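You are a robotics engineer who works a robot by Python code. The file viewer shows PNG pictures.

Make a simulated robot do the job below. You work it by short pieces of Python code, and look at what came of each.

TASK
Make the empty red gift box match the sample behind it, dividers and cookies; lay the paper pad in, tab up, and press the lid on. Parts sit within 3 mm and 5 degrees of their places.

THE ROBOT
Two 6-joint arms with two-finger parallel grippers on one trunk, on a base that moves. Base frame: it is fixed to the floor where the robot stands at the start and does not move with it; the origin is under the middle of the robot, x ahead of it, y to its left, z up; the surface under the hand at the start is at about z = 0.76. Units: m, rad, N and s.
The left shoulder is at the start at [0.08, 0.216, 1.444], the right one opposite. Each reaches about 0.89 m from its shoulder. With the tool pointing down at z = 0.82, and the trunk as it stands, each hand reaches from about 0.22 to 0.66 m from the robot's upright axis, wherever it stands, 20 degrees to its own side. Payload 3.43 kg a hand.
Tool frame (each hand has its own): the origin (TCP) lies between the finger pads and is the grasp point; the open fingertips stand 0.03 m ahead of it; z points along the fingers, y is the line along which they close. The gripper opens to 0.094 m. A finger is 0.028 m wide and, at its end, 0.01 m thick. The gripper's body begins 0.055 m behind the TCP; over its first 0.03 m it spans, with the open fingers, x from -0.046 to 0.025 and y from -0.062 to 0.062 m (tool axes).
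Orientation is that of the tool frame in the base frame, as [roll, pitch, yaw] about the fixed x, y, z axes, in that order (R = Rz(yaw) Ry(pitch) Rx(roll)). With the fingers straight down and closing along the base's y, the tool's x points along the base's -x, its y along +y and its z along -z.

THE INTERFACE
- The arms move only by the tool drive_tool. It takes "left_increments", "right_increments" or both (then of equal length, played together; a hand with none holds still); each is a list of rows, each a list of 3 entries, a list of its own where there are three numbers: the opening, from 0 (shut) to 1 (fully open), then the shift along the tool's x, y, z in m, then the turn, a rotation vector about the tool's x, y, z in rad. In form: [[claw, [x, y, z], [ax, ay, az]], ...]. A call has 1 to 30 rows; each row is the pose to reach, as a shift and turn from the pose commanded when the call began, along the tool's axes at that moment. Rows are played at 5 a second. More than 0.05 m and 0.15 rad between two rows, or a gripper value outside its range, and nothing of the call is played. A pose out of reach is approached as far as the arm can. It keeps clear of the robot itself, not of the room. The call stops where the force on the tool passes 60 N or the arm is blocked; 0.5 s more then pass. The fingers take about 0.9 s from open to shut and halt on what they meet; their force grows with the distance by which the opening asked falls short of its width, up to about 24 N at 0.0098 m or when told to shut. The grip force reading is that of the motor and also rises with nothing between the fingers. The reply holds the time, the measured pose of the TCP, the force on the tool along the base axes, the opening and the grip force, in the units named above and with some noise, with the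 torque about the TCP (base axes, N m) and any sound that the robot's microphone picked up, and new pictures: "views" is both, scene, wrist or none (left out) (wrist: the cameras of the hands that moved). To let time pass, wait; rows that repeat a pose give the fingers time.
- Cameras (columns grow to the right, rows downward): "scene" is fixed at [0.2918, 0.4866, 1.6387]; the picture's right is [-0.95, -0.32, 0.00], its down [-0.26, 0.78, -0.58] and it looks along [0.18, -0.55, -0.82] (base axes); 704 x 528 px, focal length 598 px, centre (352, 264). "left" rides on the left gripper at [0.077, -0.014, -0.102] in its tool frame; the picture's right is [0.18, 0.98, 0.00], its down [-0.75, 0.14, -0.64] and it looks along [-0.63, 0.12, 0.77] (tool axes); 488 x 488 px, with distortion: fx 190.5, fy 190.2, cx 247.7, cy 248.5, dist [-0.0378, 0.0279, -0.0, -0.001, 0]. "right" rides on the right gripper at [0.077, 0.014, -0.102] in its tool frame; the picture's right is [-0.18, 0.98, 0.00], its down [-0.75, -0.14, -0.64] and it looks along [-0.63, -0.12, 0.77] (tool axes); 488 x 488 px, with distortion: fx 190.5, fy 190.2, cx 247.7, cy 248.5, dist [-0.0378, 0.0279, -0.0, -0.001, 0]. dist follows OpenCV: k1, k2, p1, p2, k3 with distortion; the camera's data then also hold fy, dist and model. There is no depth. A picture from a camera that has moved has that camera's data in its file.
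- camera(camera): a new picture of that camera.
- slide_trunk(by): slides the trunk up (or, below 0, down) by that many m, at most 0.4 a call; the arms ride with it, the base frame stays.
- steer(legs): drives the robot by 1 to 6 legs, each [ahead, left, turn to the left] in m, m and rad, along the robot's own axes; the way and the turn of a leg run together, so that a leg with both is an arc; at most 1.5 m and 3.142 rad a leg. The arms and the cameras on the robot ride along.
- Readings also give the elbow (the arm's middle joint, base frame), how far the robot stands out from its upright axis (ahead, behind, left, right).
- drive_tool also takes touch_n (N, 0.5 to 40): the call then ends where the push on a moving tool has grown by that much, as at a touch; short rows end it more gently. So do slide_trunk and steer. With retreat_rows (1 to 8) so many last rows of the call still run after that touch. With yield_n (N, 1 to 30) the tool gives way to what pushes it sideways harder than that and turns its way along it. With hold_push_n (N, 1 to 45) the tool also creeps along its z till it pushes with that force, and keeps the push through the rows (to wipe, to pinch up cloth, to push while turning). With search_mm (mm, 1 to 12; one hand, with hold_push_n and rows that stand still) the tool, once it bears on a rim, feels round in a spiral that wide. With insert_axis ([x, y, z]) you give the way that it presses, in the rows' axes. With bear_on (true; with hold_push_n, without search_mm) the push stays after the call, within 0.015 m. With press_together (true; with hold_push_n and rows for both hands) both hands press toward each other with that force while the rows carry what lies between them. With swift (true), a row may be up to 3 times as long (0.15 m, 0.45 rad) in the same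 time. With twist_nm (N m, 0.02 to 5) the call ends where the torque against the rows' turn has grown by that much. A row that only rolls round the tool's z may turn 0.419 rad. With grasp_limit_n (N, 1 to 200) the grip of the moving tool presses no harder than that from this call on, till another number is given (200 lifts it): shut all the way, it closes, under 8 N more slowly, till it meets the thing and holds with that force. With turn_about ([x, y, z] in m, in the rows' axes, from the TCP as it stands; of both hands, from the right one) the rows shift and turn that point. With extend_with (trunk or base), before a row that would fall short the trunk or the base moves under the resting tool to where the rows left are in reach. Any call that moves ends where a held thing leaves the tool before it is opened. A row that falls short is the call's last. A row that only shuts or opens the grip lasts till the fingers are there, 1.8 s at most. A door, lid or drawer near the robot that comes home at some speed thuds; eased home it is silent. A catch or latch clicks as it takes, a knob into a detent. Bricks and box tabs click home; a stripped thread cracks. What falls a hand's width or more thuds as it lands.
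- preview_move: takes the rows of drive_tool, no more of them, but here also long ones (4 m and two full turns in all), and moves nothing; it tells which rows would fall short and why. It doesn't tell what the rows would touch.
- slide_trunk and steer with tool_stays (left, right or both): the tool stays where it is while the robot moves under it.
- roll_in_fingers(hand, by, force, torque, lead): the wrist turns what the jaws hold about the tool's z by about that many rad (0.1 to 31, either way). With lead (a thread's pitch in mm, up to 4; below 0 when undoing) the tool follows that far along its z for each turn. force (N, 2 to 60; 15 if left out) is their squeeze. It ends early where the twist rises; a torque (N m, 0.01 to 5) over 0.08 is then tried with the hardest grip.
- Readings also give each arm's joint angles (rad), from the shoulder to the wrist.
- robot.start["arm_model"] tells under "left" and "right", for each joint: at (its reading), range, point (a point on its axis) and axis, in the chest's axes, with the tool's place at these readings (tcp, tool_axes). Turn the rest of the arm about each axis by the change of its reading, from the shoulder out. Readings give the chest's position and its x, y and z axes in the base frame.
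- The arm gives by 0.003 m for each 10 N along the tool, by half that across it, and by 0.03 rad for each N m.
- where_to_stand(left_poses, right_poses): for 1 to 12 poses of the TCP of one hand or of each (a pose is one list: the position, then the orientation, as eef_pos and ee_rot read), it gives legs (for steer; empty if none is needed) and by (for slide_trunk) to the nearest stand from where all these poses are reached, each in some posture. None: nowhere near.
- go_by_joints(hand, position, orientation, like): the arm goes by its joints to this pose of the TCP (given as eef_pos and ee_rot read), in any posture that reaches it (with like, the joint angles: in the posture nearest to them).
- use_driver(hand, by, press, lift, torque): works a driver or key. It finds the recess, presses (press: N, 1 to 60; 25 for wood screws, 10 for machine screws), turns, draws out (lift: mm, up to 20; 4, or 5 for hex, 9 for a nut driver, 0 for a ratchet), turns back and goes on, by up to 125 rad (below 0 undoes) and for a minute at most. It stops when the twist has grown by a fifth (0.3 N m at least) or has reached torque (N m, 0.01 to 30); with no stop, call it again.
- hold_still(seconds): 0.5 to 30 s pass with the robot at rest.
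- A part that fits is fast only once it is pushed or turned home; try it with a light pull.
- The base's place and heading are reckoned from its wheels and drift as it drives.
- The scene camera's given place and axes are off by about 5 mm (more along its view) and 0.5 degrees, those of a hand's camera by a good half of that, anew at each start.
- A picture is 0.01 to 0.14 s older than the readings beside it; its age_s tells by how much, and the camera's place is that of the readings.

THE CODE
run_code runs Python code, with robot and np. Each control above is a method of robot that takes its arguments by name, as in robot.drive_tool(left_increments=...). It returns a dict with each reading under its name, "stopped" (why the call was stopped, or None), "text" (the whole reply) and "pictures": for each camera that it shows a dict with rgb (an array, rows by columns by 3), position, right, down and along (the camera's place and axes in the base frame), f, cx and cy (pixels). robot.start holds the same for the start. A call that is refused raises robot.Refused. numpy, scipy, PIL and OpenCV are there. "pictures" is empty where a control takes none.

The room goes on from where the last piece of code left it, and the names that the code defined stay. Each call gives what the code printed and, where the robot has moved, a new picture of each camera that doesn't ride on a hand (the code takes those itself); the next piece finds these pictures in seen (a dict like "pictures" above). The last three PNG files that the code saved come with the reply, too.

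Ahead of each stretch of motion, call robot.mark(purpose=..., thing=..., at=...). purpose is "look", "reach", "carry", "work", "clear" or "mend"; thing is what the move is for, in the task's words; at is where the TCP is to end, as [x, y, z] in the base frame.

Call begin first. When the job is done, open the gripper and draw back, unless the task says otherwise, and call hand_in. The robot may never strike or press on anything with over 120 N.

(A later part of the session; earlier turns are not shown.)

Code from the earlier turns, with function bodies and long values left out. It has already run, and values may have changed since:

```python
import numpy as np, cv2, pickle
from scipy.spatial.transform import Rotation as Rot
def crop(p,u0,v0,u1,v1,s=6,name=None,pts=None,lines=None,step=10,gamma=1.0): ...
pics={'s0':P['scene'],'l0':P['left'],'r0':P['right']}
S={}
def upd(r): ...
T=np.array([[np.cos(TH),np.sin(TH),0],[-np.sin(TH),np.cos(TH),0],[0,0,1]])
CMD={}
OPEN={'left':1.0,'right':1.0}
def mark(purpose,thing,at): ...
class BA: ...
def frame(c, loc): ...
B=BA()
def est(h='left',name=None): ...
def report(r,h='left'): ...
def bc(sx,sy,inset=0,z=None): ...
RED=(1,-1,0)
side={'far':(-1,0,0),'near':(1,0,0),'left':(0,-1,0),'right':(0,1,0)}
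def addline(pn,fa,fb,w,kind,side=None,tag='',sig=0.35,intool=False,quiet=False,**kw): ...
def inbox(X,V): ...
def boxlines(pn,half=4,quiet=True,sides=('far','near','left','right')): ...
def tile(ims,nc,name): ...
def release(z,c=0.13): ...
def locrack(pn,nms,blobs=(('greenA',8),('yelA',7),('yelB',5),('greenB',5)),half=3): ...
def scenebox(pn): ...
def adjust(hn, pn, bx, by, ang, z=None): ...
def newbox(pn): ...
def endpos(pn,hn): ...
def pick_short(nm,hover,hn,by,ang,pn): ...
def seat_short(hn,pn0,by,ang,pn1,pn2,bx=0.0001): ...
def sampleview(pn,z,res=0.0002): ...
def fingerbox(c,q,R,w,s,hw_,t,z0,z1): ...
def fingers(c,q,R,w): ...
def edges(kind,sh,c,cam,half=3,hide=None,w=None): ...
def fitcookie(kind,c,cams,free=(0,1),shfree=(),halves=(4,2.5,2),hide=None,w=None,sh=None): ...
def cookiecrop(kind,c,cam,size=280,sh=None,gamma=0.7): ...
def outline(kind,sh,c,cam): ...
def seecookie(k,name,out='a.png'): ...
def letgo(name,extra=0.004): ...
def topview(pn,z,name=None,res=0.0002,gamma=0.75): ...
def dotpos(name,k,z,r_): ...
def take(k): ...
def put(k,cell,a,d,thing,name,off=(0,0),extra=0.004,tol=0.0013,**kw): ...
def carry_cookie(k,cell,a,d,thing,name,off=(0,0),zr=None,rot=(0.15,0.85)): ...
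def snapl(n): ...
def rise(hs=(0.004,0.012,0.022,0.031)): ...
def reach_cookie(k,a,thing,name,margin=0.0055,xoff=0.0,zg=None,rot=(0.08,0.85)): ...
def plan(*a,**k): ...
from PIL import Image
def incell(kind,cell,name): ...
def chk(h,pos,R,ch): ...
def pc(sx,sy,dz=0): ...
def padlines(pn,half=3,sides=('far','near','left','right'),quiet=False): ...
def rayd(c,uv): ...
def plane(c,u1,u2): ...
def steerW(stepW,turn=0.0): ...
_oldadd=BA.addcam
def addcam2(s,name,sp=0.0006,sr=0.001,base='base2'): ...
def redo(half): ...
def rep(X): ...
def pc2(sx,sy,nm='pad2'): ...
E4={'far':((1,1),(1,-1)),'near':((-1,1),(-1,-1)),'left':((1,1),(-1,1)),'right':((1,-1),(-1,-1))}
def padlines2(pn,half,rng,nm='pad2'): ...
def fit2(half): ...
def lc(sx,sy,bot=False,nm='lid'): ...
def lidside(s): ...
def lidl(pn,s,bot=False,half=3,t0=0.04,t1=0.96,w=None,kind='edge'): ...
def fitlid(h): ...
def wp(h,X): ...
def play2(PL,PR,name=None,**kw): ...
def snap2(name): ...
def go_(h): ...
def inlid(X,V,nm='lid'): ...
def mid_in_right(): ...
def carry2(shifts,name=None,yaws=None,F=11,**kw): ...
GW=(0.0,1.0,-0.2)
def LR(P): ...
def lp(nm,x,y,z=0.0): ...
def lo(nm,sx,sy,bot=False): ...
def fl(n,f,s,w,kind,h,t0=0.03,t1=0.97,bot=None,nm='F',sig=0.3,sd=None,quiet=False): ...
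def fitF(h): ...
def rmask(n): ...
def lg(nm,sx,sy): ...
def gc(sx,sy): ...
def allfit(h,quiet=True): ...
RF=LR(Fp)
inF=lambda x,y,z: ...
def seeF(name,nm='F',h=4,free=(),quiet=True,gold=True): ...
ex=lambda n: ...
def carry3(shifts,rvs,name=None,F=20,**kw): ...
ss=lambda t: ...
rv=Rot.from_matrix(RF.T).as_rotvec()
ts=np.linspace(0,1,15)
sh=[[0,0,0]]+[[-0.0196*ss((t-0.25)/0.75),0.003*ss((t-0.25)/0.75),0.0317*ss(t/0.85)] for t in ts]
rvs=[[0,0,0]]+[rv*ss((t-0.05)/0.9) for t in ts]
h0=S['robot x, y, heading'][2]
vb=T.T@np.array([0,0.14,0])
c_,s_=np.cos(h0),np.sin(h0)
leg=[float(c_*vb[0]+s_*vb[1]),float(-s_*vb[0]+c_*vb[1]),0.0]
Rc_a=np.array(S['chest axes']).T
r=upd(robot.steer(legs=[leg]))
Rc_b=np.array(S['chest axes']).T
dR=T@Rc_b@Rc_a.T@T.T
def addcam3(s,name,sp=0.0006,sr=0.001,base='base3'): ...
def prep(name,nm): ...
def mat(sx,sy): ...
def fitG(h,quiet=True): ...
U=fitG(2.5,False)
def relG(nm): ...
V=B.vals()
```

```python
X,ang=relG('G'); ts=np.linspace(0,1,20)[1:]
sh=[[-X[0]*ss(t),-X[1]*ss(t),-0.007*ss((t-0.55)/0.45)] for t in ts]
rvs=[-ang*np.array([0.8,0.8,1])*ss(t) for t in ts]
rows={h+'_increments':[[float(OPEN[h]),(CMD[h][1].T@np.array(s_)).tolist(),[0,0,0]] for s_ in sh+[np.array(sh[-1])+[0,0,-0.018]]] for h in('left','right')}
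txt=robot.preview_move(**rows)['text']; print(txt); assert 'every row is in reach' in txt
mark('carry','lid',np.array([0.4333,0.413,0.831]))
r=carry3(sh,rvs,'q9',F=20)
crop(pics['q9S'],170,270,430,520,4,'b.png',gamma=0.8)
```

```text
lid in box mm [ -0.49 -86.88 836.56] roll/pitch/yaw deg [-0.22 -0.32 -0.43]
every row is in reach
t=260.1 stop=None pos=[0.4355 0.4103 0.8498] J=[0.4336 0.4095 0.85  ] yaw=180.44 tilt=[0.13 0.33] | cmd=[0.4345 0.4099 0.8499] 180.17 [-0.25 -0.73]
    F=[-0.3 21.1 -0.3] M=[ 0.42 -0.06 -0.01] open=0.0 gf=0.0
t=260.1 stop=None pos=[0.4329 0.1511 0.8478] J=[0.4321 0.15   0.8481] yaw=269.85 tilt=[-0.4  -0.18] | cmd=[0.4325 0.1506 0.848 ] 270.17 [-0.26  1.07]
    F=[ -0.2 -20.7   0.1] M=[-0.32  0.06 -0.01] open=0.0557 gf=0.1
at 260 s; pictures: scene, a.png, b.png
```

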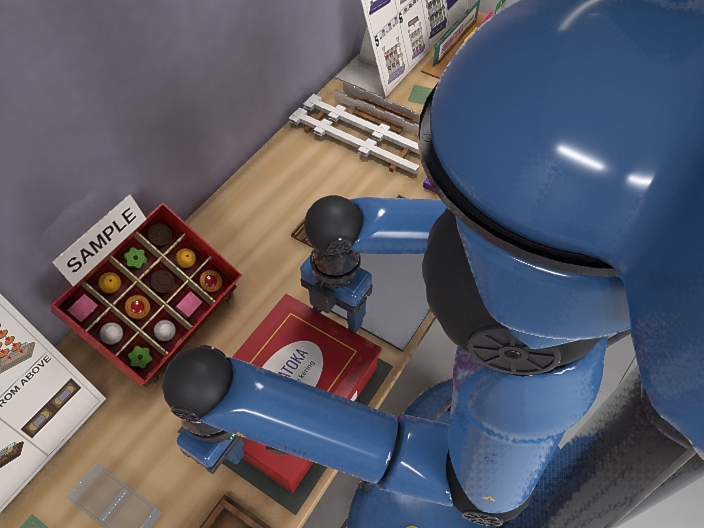

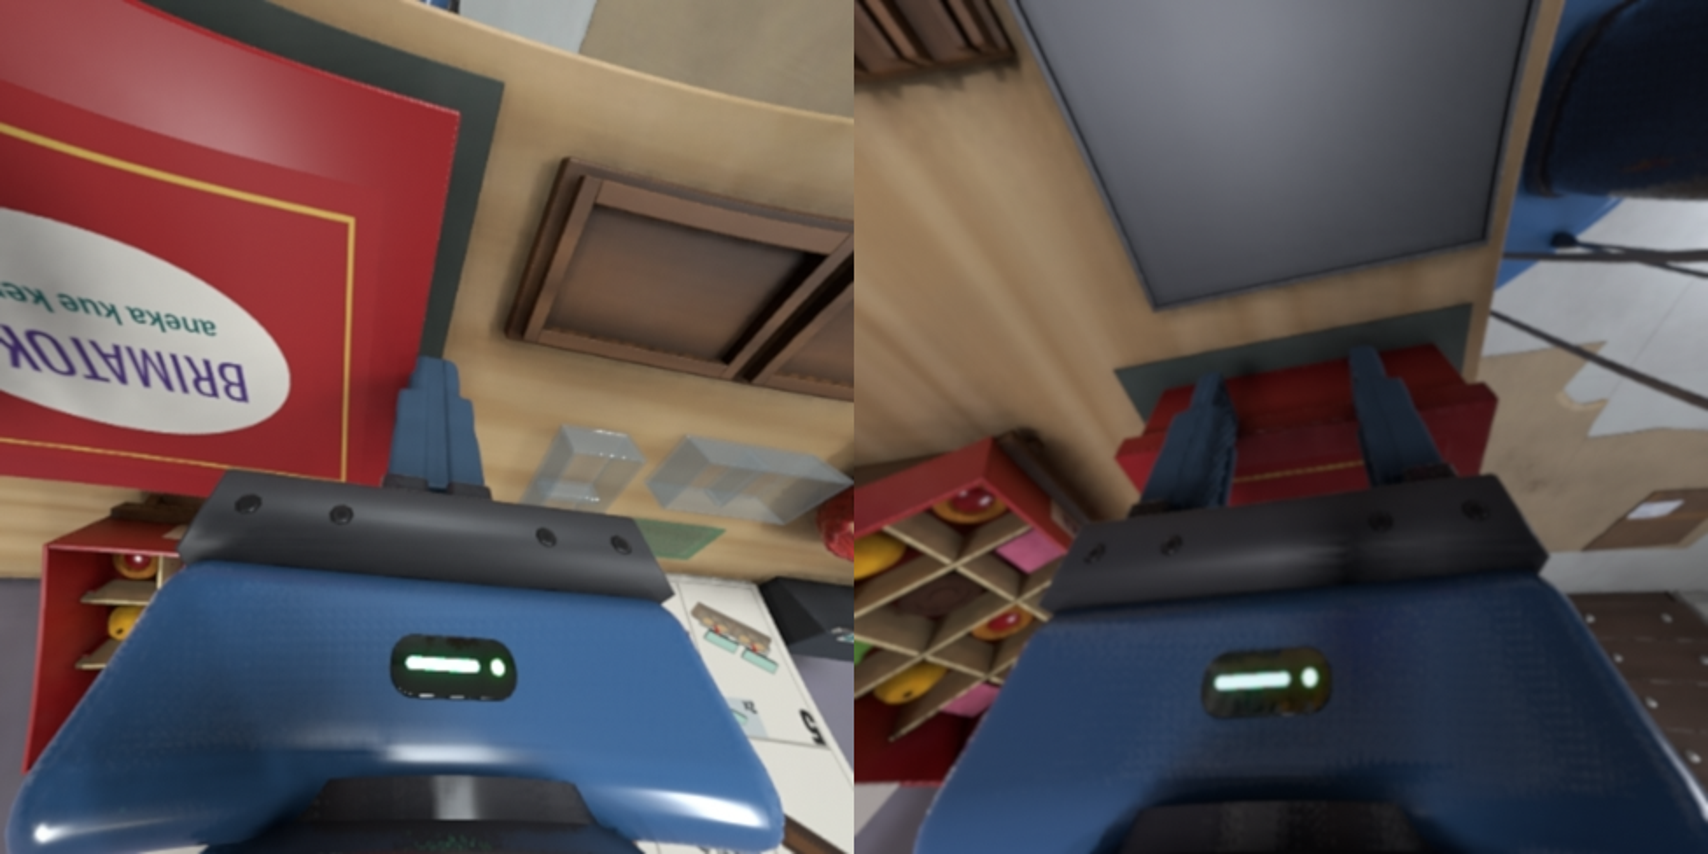

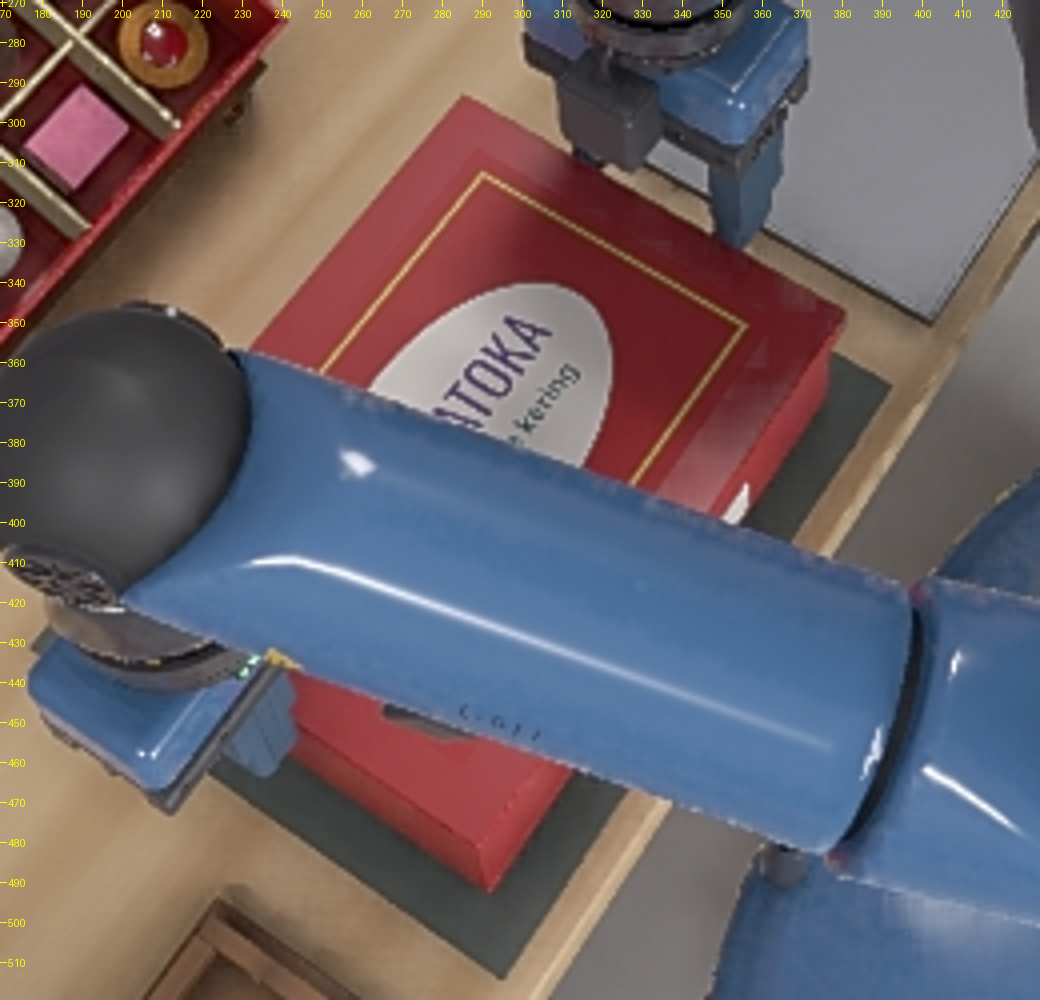

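```python
prep('q9','H')
MW=(1,0,0)
def matl(n,s,h,a=0.03,b=0.97,quiet=True):
    return addline(n,mat(*E4[s][0]),mat(*E4[s][1]),MW,'edge',tag='mat'+s,half=h,n=25,t0=a,t1=b,sig=0.3,quiet=quiet)
def baseobs(quiet=True):
    # earlier pictures that tie the mat to the box
    fitG_obs(2.5)
    matl('q8L','near',3,0.02,0.6,quiet); matl('q8L','left',3,0.9,0.99,quiet)
    for s,a,b in(('left',.03,.97),('near',.02,.3),('far',.01,.08)): matl('q8S',s,2,a,b,quiet)
    for s,a,b in(('left',.03,.97),('near',.02,.98),('right',.85,.98)): matl('q1S',s,2,a,b,quiet)
    scenebox('q1S')
def fitG_obs(h):
    q=dict(nm='G',quiet=True); seeF('q8','G',h)
    fl('q8R',lo,'right',RED,'edge',h,0.02,0.2,bot=True,**q)
    fl('q8S',lg,'near',GW,'ridge',2,0.5,**q);fl('q8S',lg,'far',GW,'ridge',2,0.62,**q);fl('q8S',lg,'right',GW,'ridge',2,**q);fl('q8S',lo,'far',RED,'edge',2,0.6,**q)
    boxlines('q8L',half=h,sides=('left',))
    addline('q8L',bc(-1,1),bc(-1,-1),RED,'up',side['near'],'rimnear',half=h,n=20,t0=0.01,t1=0.36,quiet=True)
    for sd,zz,a,b in(('far',None,0.03,0.18),('left','zt',0.05,0.95),('near','zt',0.03,0.25)):
        P0,P1=E4[sd]; addline('q8S',bc(*P0,0,zz),bc(*P1,0,zz),RED,'up',side[sd],'rim'+sd,half=2.5,sig=0.25,t0=a,t1=b,quiet=True)
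def hoverobs(name,nm,h,quiet=True):
    L,R_,S_=name+'L',name+'R',name+'S'; q=dict(nm=nm,quiet=quiet); U=seeF(name,nm,h,quiet=quiet)
    U[L]+=[fl(L,lo,'left',RED,'edge',h,0.62,0.98,**q),matl(L,'near',h,0.02,0.4,quiet),matl(L,'left',h,0.5,0.98,quiet)]
    U[R_]+=[matl(R_,'right',h,quiet=quiet),addline(R_,bc(1,-1,0,'zt'),bc(-1,-1,0,'zt'),RED,'edge',tag='boxb',half=h,n=30,quiet=quiet),fl(R_,lo,'near',RED,'edge',h,0.8,0.98,**q),fl(R_,lo,'far',RED,'edge',h,0.85,0.98,**q)]
    for sx in(1,-1): U[R_].append(addline(R_,bc(sx,-1,0,'zt'),bc(sx,-1),RED,'edge',tag='boxv%d'%sx,half=h,n=12,t0=0.15,t1=0.7,quiet=quiet,sig=0.5))
    U[S_]=[fl(S_,lg,'near',GW,'ridge',2,0.62,**q),fl(S_,lg,'far',GW,'ridge',2,0.52,**q),fl(S_,lg,'right',GW,'ridge',2,**q),fl(S_,lo,'far',RED,'edge',2,0.47,**q)]
    for sd,zz,a,b in(('left','zt',0.6,0.95),('near','zt',0.02,0.17)):
        P0,P1=E4[sd]; U[S_].append(addline(S_,bc(*P0,0,zz),bc(*P1,0,zz),RED,'up',side[sd],'rim'+sd,half=2.5,sig=0.25,t0=a,t1=b,quiet=quiet))
    return U
for h,qt in((6,True),(4,True),(2.5,False)):
    B.obs=[]; baseobs(); U=hoverobs('q9','H',h,qt); B.solve(['G','H','base3','d_q8L','d_q8R','d_q9L','d_q9R','mat','box'])
B.show('H','base3','d_q9L','d_q9R','box','mat'); relG('G'); relG('H')
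V=B.vals()
crop(pics['q9L'],0,0,330,300,3,'a.png',pts=list(np.vstack(U['q9L'])),gamma=0.7)
crop(pics['q9R'],130,160,400,300,5,'b.png',pts=list(np.vstack(U['q9R'])),gamma=0.6)
```

```text
q9L lgleft 28 0.02 0.05
q9L lgnear 28 0.05 0.29
q9L lgfar 16 -0.09 0.08
q9L lonear 29 -0.03 0.09
q9R lgright 17 0.19 0.06
q9L loleft 29 -0.04 0.07
q9L matnear 19 0.04 0.13
q9L matleft 25 0.02 0.10
q9R matright 25 -0.18 0.09
q9R boxb 19 0.28 0.09
q9R lonear 25 -0.11 0.15
q9R lofar 6 0.18 0.07
q9R boxv1 12 0.30 0.09
q9R boxv-1 12 -0.27 0.10
q9S lgnear 30 0.03 0.05
q9S lgfar 30 -0.04 0.05
q9S lgright 30 -0.20 0.04
q9S lofar 30 0.07 0.05
q9S rimleft 20 -0.04 0.07
q9S rimnear 20 -0.07 0.05
H [433.2 283.4 829.6   6.    1.2   0.5] +- [0.1 0.1 0.3 3.1 2.5 1.2]
base3 [-0.6  0.4  0.   0.   0.  -0.4] +- [0.5 0.6 0.2 0.2 0.2 1. ]
d_q9L [-0.2 -0.2 -0.9  0.3 -0.  -0.9] +- [0.4 0.3 0.4 0.9 0.9 0.9]
d_q9R [ 0.9 -0.3  1.   0.2 -0.3  0. ] +- [0.4 0.3 0.3 1.  1.  0.9]
box [432.9 284.5  -2.7] +- [0.1 0.1 1.1]
mat [435.7 285.1   1.3 109.7 135.1] +- [0.2 0.1 1.  0.1 0.1]
lid in box mm [ -0.08 -86.91 836.8 ] roll/pitch/yaw deg [-0.13 -0.31 -0.28]
lid in box mm [  0.29  -1.15 829.6 ] roll/pitch/yaw deg [0.34 0.07 0.19]
at 260 s; pictures: a.png, b.png
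```

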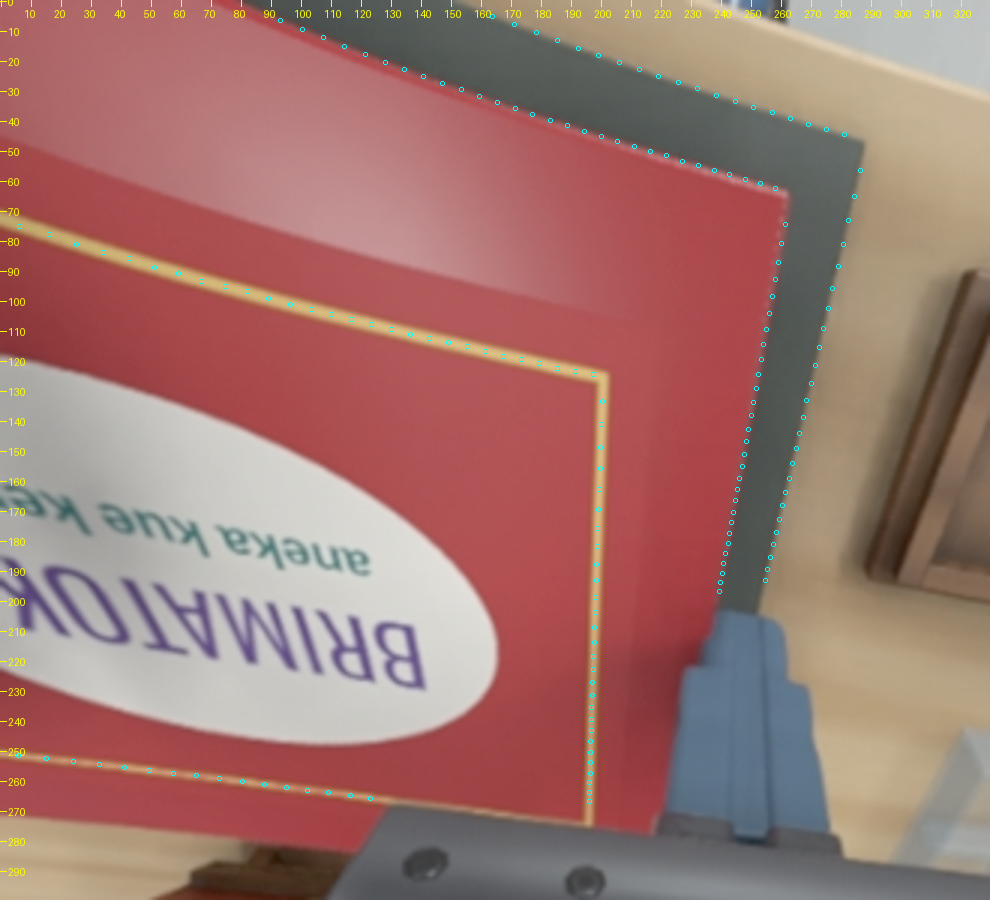

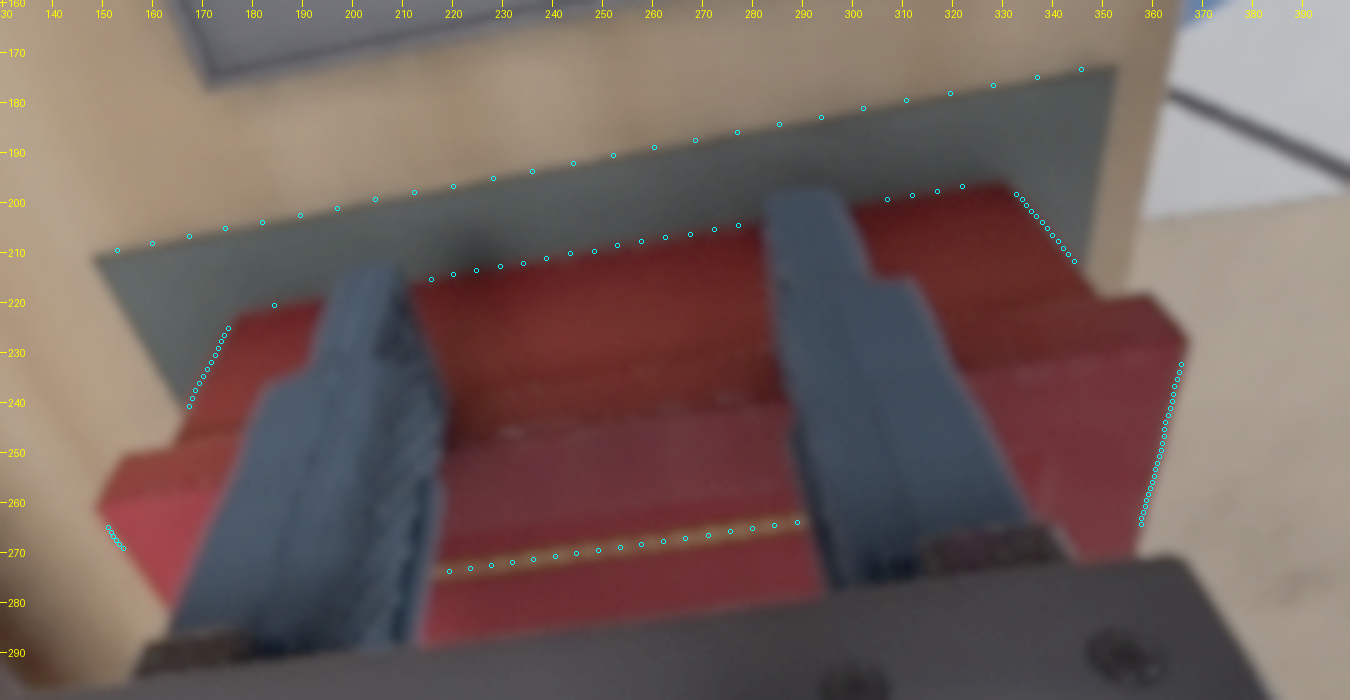

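```python
corr=np.array([-0.0002,0.0012,0]); rv=np.radians([-0.3,-0.03,-0.12])
zs=(0.0,-0.001,-0.002,-0.0035,-0.005,-0.0065,-0.008); fs=(0.5,1,1,1,1,1,1)
mark('carry','lid',np.array([0.4333,0.413,0.831]))
r=carry3([corr*f+[0,0,z] for f,z in zip(fs,zs)],[rv*f for f in fs],'q10',F=20,touch_n=4)
print(r['stopped'],[l for l in r['text'].split('\n') if not l.startswith(('left','right','chest','robot','trunk','stands','time'))])
prep('q10','K')
for h,qt in((6,True),(4,True),(2.5,True)):
    B.obs=[]; baseobs(); hoverobs('q9','H',2.5); U=hoverobs('q10','K',h,qt); B.solve(['G','H','K','base3','d_q8L','d_q8R','d_q9L','d_q9R','d_q10L','d_q10R','mat','box'])
B.show('box'); relG('H'); relG('K')
crop(pics['q10R'],130,160,400,300,5,'b.png',gamma=0.6)
```

```text
t=262.0 stop=None pos=[0.4346 0.4114 0.8403] J=[0.4332 0.4106 0.8416] yaw=180.39 tilt=[-0.03  0.1 ] | cmd=[0.4339 0.411  0.841 ] 180.05 [-0.22 -1.03]
    F=[ 0.2 19.3 -0.5] M=[ 0.42 -0.04 -0.05] open=0.0 gf=0.1
t=262.0 stop=None pos=[0.4319 0.152  0.8404] J=[0.4315 0.1515 0.8403] yaw=270.02 tilt=[-0.47 -0.25] | cmd=[0.4317 0.1517 0.8403] 270.05 [-0.23  0.77]
    F=[  0.7 -18.8  -0.1] M=[-0.31  0.06  0.  ] open=0.0557 gf=0.0
None []
box [432.9 284.5  -2.8] +- [0.1 0.1 0.9]
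lid in box mm [  0.3   -1.16 829.63] roll/pitch/yaw deg [0.37 0.05 0.18]
lid in box mm [  0.13   0.05 821.47] roll/pitch/yaw deg [0.14 0.13 0.14]
at 262 s; pictures: scene, a.png, b.png
```

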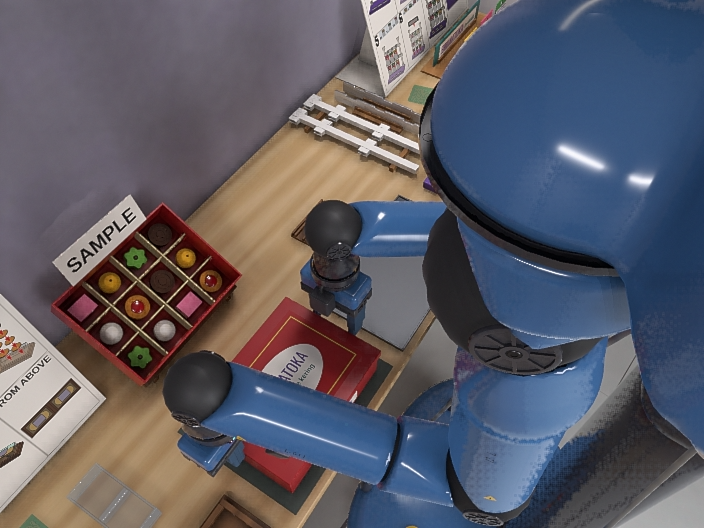

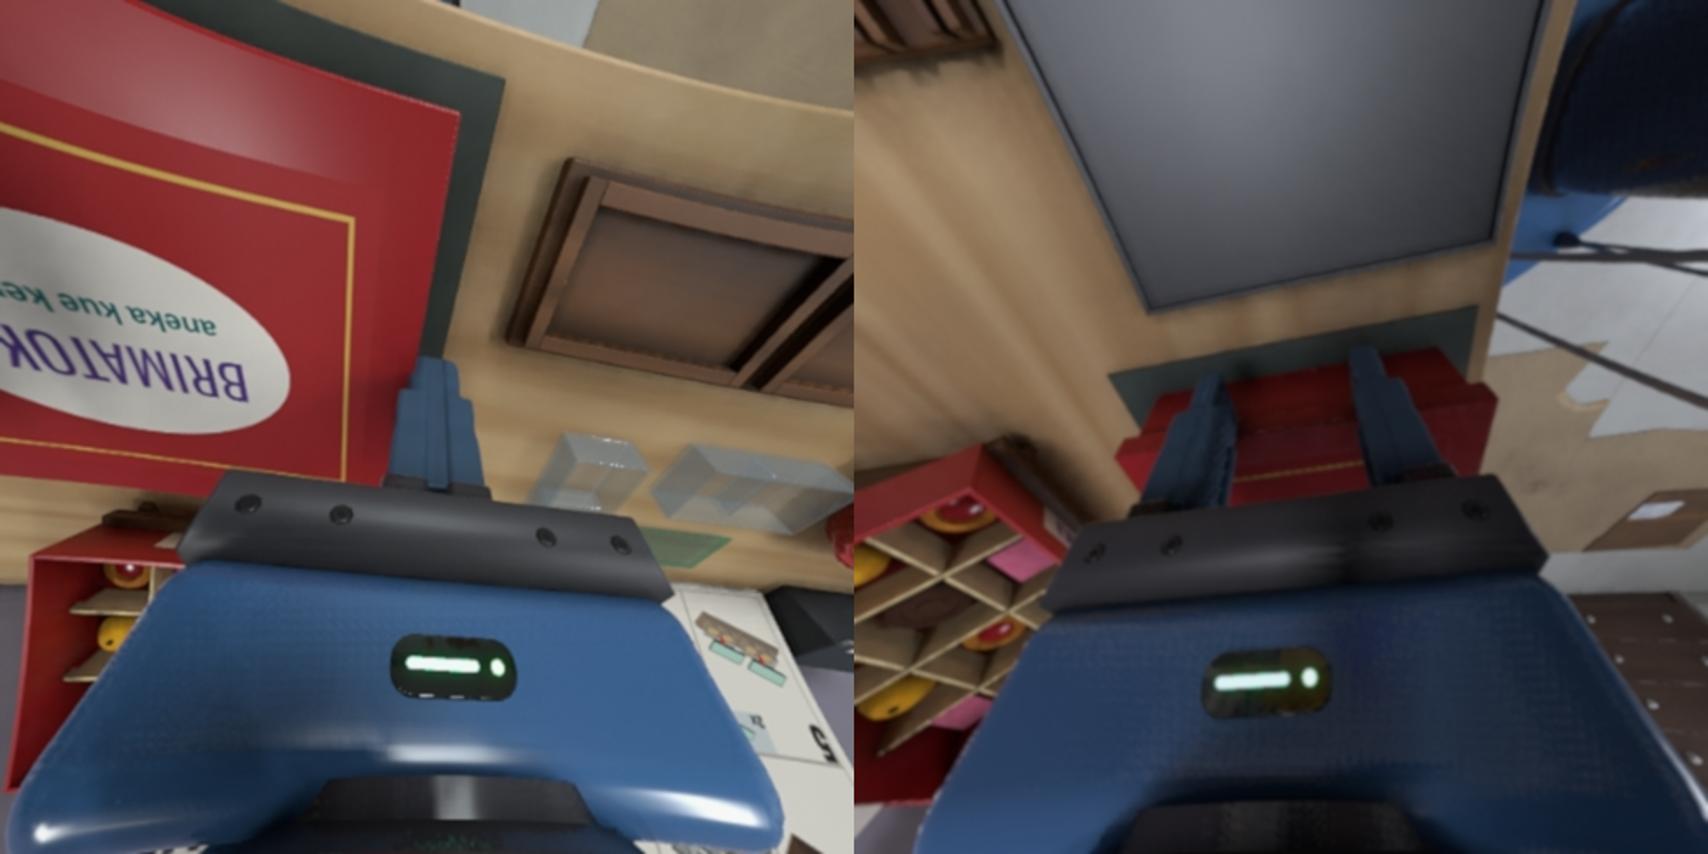

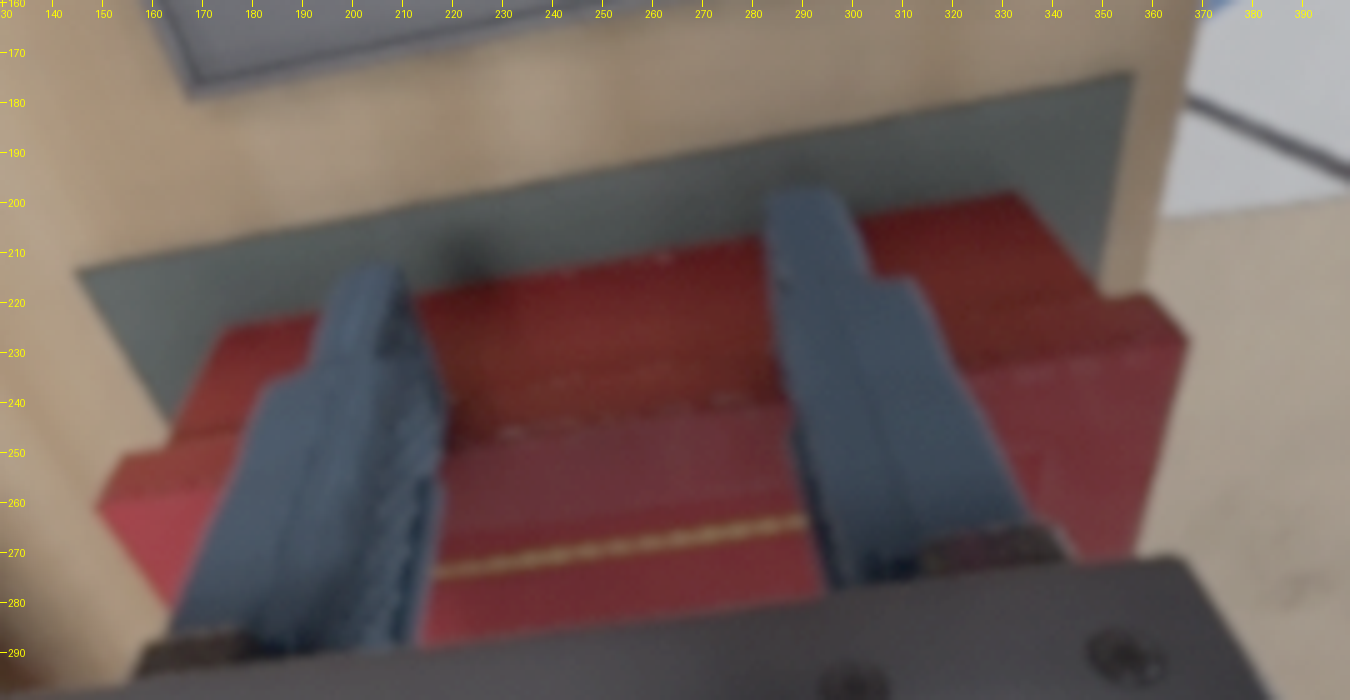

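```python
def extra(r): return [l for l in r['text'].split('\n') if not l.startswith(('left','right','chest','robot','trunk','stands','time'))]
mark('work','lid',np.array([0.4333,0.411,0.832]))
zs=(-0.0015,-0.003,-0.0045,-0.006,-0.007,-0.008,-0.009,-0.010,-0.011)
r=carry3([[0,0,z] for z in zs],[[0,0,0]]*len(zs),'q11',F=20,touch_n=8)
print(r['stopped'],extra(r))
def meas(name,nm):
    prep(name,nm)
    for h in(5,3,2.5):
        B.obs=[]; U=hoverobs(name,nm,h,True); B.solve([nm,'d_'+name+'L','d_'+name+'R'])
    return relG(nm)
meas('q11','M')
crop(pics['q11R'],130,160,400,300,5,'b.png',gamma=0.6)
```

```text
t=264.2 stop=stopped in row 9 (right hand): the force on the tool changed by as much as was asked; the commanded pose now lies on the row's line, as far along as the tool got pos=[0.4339 0.4107 0.8333] J=[0.4333 0.4108 0.8343] yaw=180.31 tilt=[0.08 0.31] | cmd=[0.4336 0.4107 0.8338] 180.05 [-0.22 -1.03]
    F=[ 0.3  2.8 -0.6] M=[ 0.05 -0.02 -0.02] open=0.0 gf=0.1
    ['heard: snap', "stopped in row 9 (right hand): the force on the tool changed by as much as was asked; the commanded pose now lies on the row's line, as far along as the tool got"]
t=264.2 stop=stopped in row 9 (right hand): the force on the tool changed by as much as was asked; the commanded pose now lies on the row's line, as far along as the tool got pos=[0.4329 0.1513 0.8327] J=[0.432  0.1511 0.8329] yaw=269.98 tilt=[-0.32 -0.34] | cmd=[0.4325 0.1512 0.8328] 270.05 [-0.23  0.77]
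    F=[ 1.3 -3.2 -0.6] M=[-0.01  0.07  0.03] open=0.0557 gf=0.0
    ['heard: snap', "stopped in row 9 (right hand): the force on the tool changed by as much as was asked; the commanded pose now lies on the row's line, as far along as the tool got"]
stopped in row 9 (right hand): the force on the tool changed by as much as was asked; the commanded pose now lies on the row's line, as far along as the tool got ['heard: snap', "stopped in row 9 (right hand): the force on the tool changed by as much as was asked; the commanded pose now lies on the row's line, as far along as the tool got"]
lid in box mm [  0.12  -0.15 814.7 ] roll/pitch/yaw deg [ 0.04 -0.08  0.13]
at 264 s; pictures: scene, a.png, b.png
```

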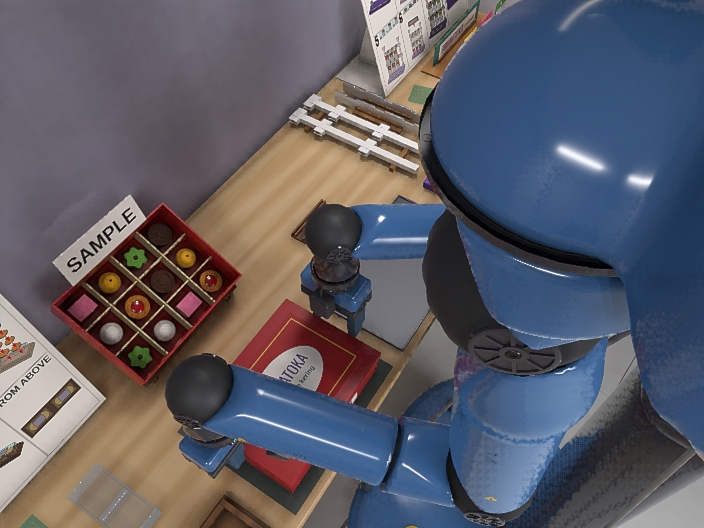

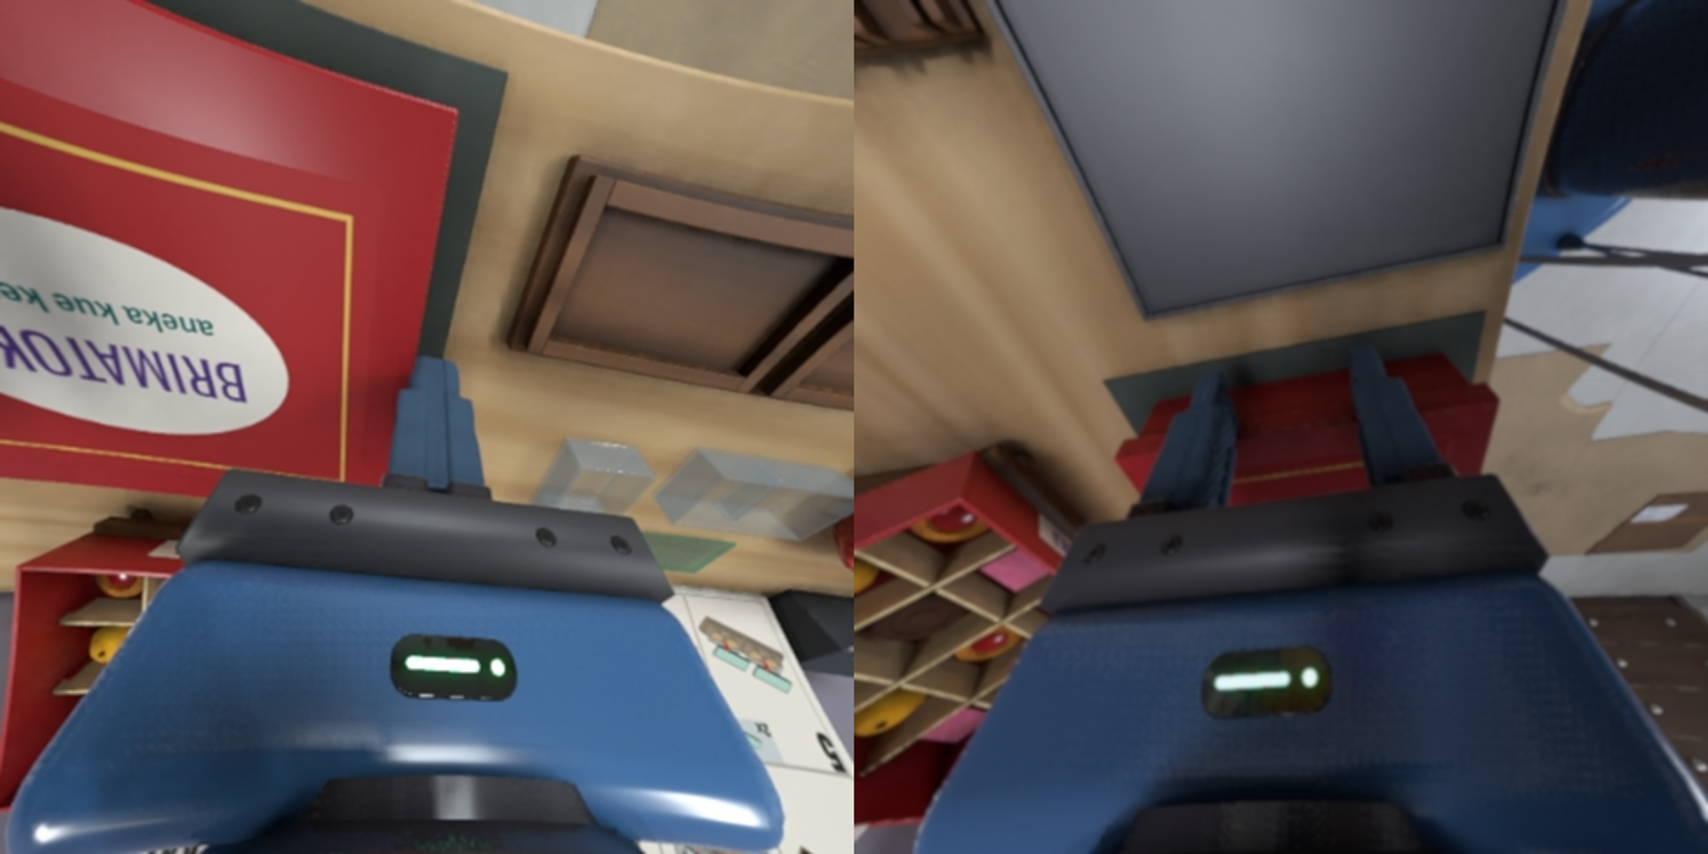

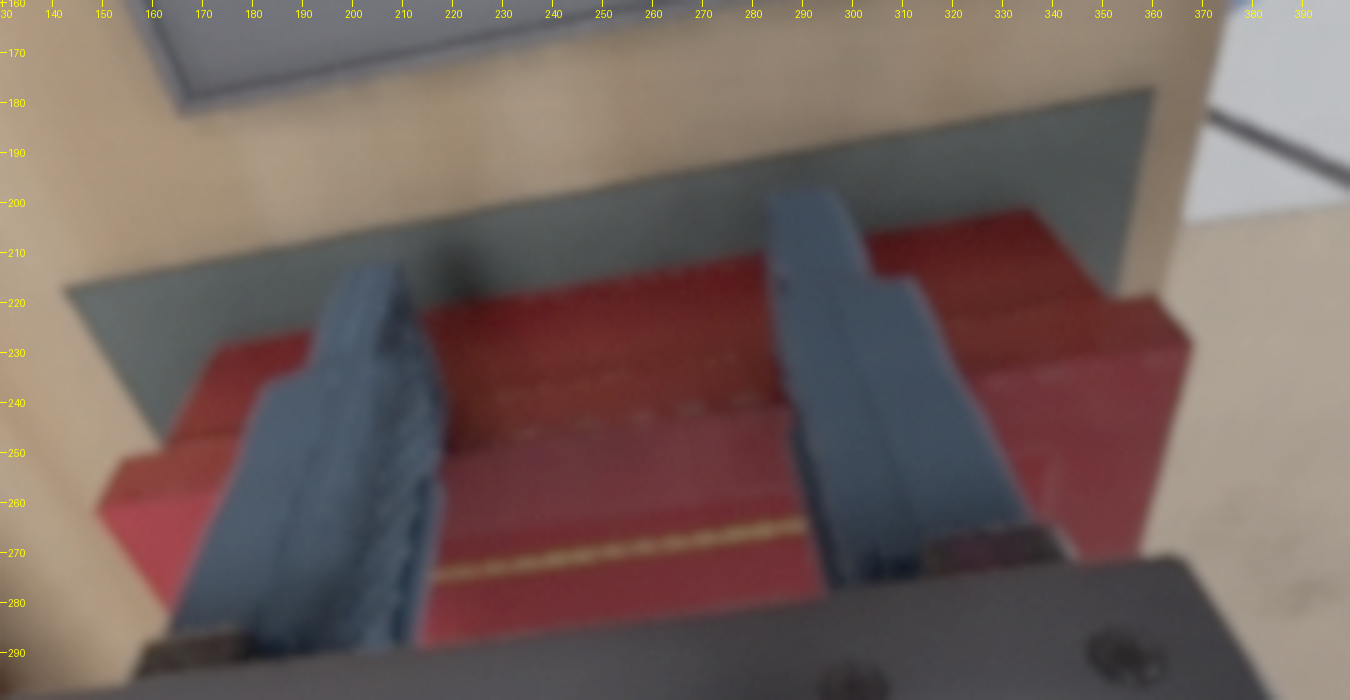

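```python
mark('work','lid',CMD['left'][0]+[0,0,0.0015])
zs=(0,0,0.0007,0.0015,0.0015,0.0015,0.0015)
r=carry3([[0,0,z] for z in zs],[[0,0,0]]*len(zs),'q12',F=16)
print(r['stopped'],extra(r),S['left_mean force'],S['right_mean force'])
meas('q12','N')
a=crop(pics['q11R'],130,180,400,280,5,None,gamma=0.6); b=crop(pics['q12R'],130,180,400,280,5,None,gamma=0.6)
Image.fromarray(np.vstack([np.array(a),np.array(b)])).save('b.png')
```

```text
t=265.7 stop=None pos=[0.4353 0.4108 0.834 ] J=[0.4337 0.41   0.8351] yaw=180.46 tilt=[0.11 0.96] | cmd=[0.4345 0.4104 0.8345] 180.05 [-0.22 -1.03]
    F=[ 0.1 17.5 -2. ] M=[ 0.34 -0.01 -0.06] open=0.0 gf=0.0
t=265.7 stop=None pos=[0.4329 0.1514 0.8329] J=[0.432  0.1518 0.8333] yaw=269.83 tilt=[-0.32 -0.9 ] | cmd=[0.4324 0.1516 0.8331] 270.05 [-0.23  0.77]
    F=[ -0.7 -15.7  -0.4] M=[-0.25 -0.03  0.03] open=0.0557 gf=0.0
None [] [3.74, 14.88, -2.22] [-3.65, -14.92, -0.92]
lid in box mm [  0.26  -0.29 815.06] roll/pitch/yaw deg [ 0.24 -0.06  0.03]
at 266 s; pictures: scene, a.png, b.png
```

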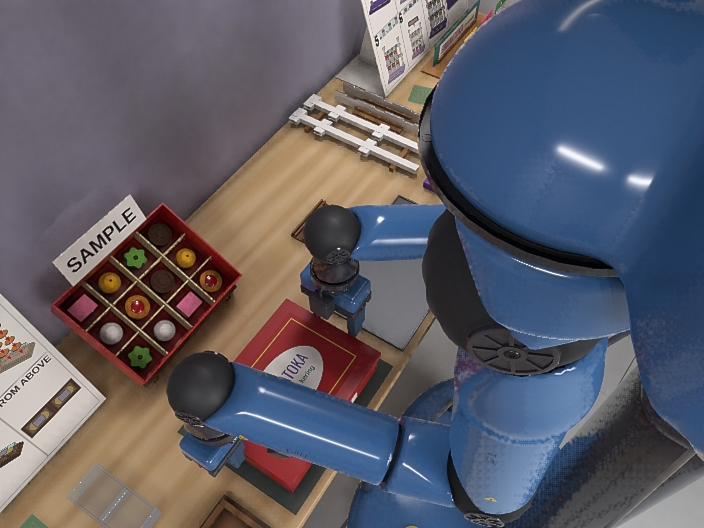

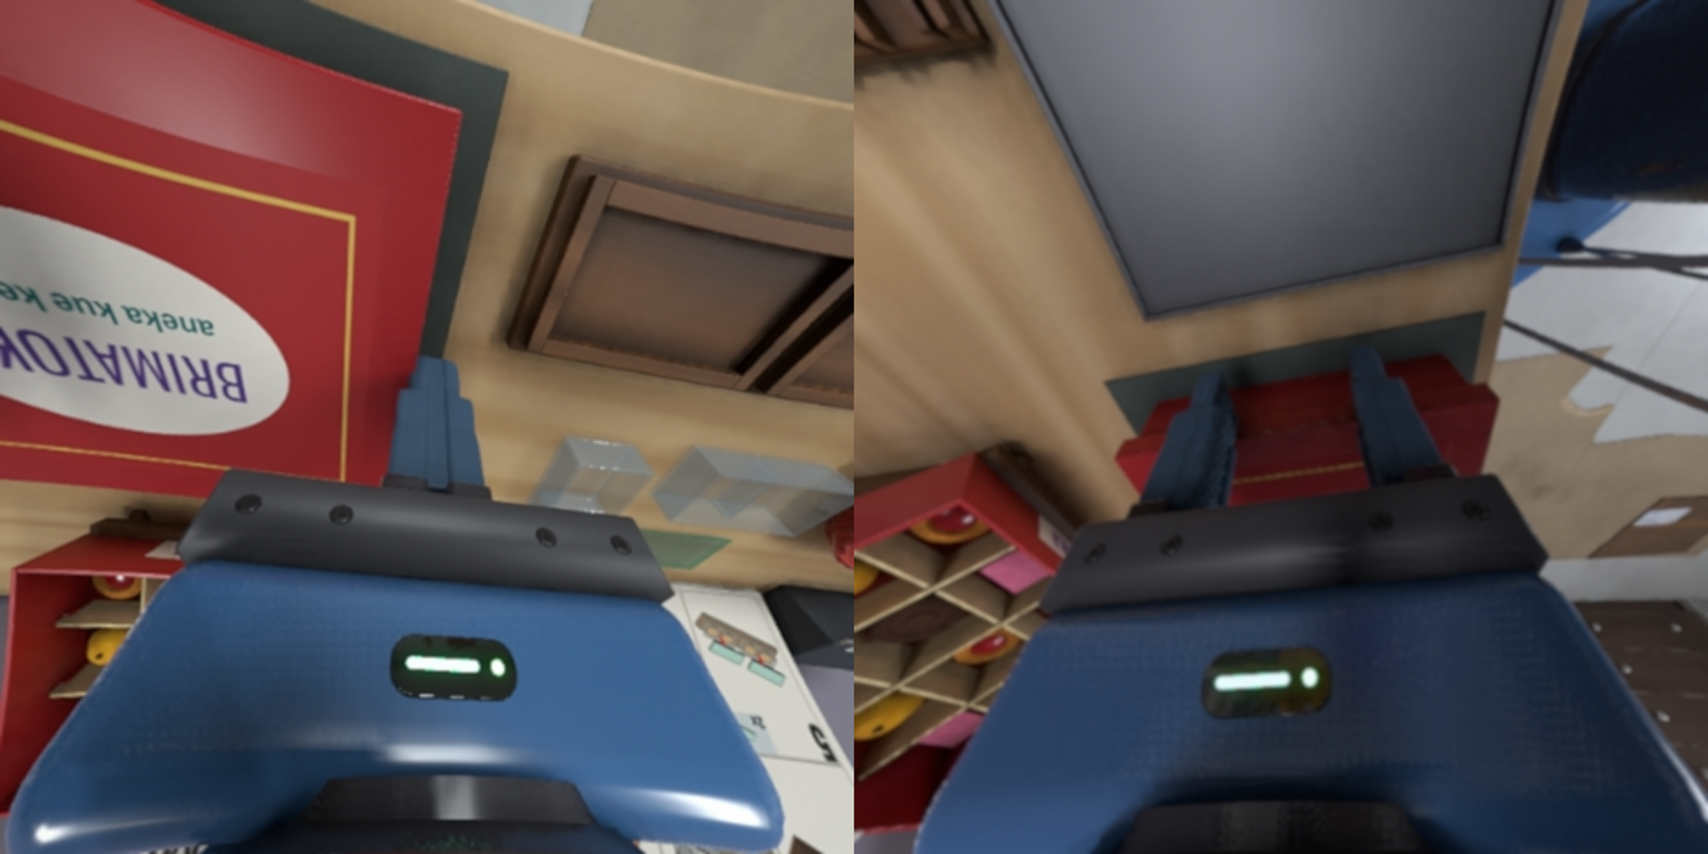

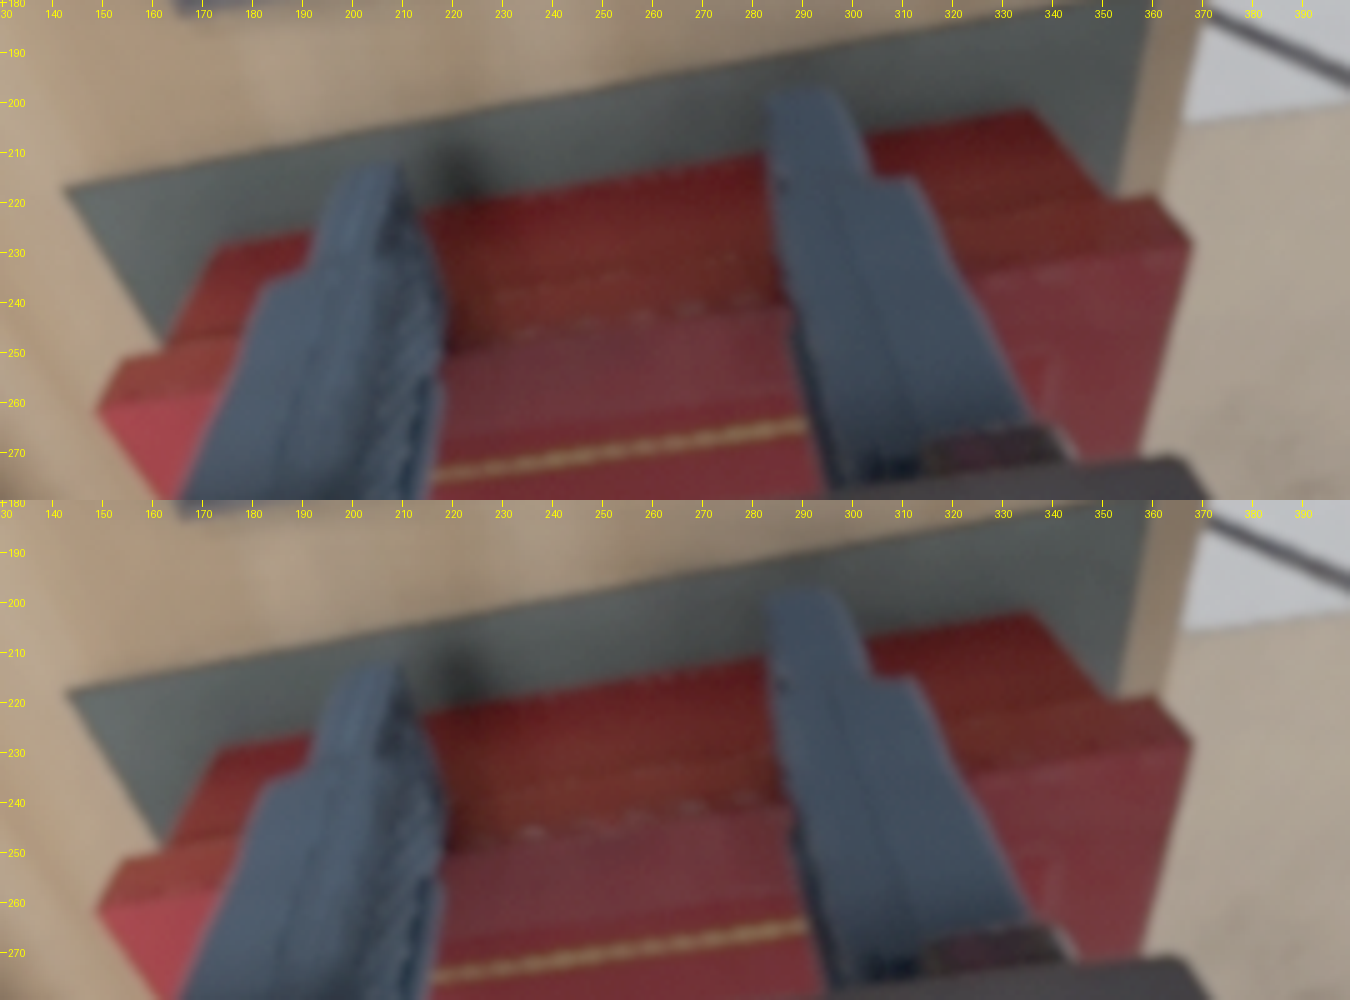

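```python
mark('work','lid',CMD['left'][0]+[0,0,-0.002])
zs=(-0.001,-0.0025,-0.004,-0.005,-0.005,-0.005)
r=carry3([[0,0,z] for z in zs],[[0,0,0]]*len(zs),'q13',F=20)
print(r['stopped'],extra(r),S['left_mean force'],S['right_mean force'])
meas('q13','O')
```

```text
t=267.1 stop=None pos=[0.4354 0.4108 0.8335] J=[0.4343 0.4106 0.8348] yaw=180.45 tilt=[0.27 1.1 ] | cmd=[0.4349 0.4107 0.8342] 180.05 [-0.22 -1.03]
    F=[-0.9 18.7  6.4] M=[ 0.31  0.09 -0.05] open=0.0 gf=0.0
t=267.1 stop=None pos=[0.4327 0.1516 0.8328] J=[0.4317 0.1521 0.8334] yaw=269.73 tilt=[-0.29 -0.73] | cmd=[0.4322 0.1518 0.8331] 270.05 [-0.23  0.77]
    F=[  0.9 -20.8  12.1] M=[-0.18  0.07  0.03] open=0.0557 gf=0.1
None [] [5.39, 18.81, 6.29] [-4.84, -20.01, 12.37]
  res q13R boxv1 12 mean 0.61 rms 0.63 
  res q13R boxv1 12 mean 0.60 rms 0.61 
  res q13R boxv1 12 mean 0.59 rms 0.60 
lid in box mm [  0.12  -0.12 814.92] roll/pitch/yaw deg [ 0.16 -0.2  -0.05]
at 267 s; pictures: scene, a.png
```

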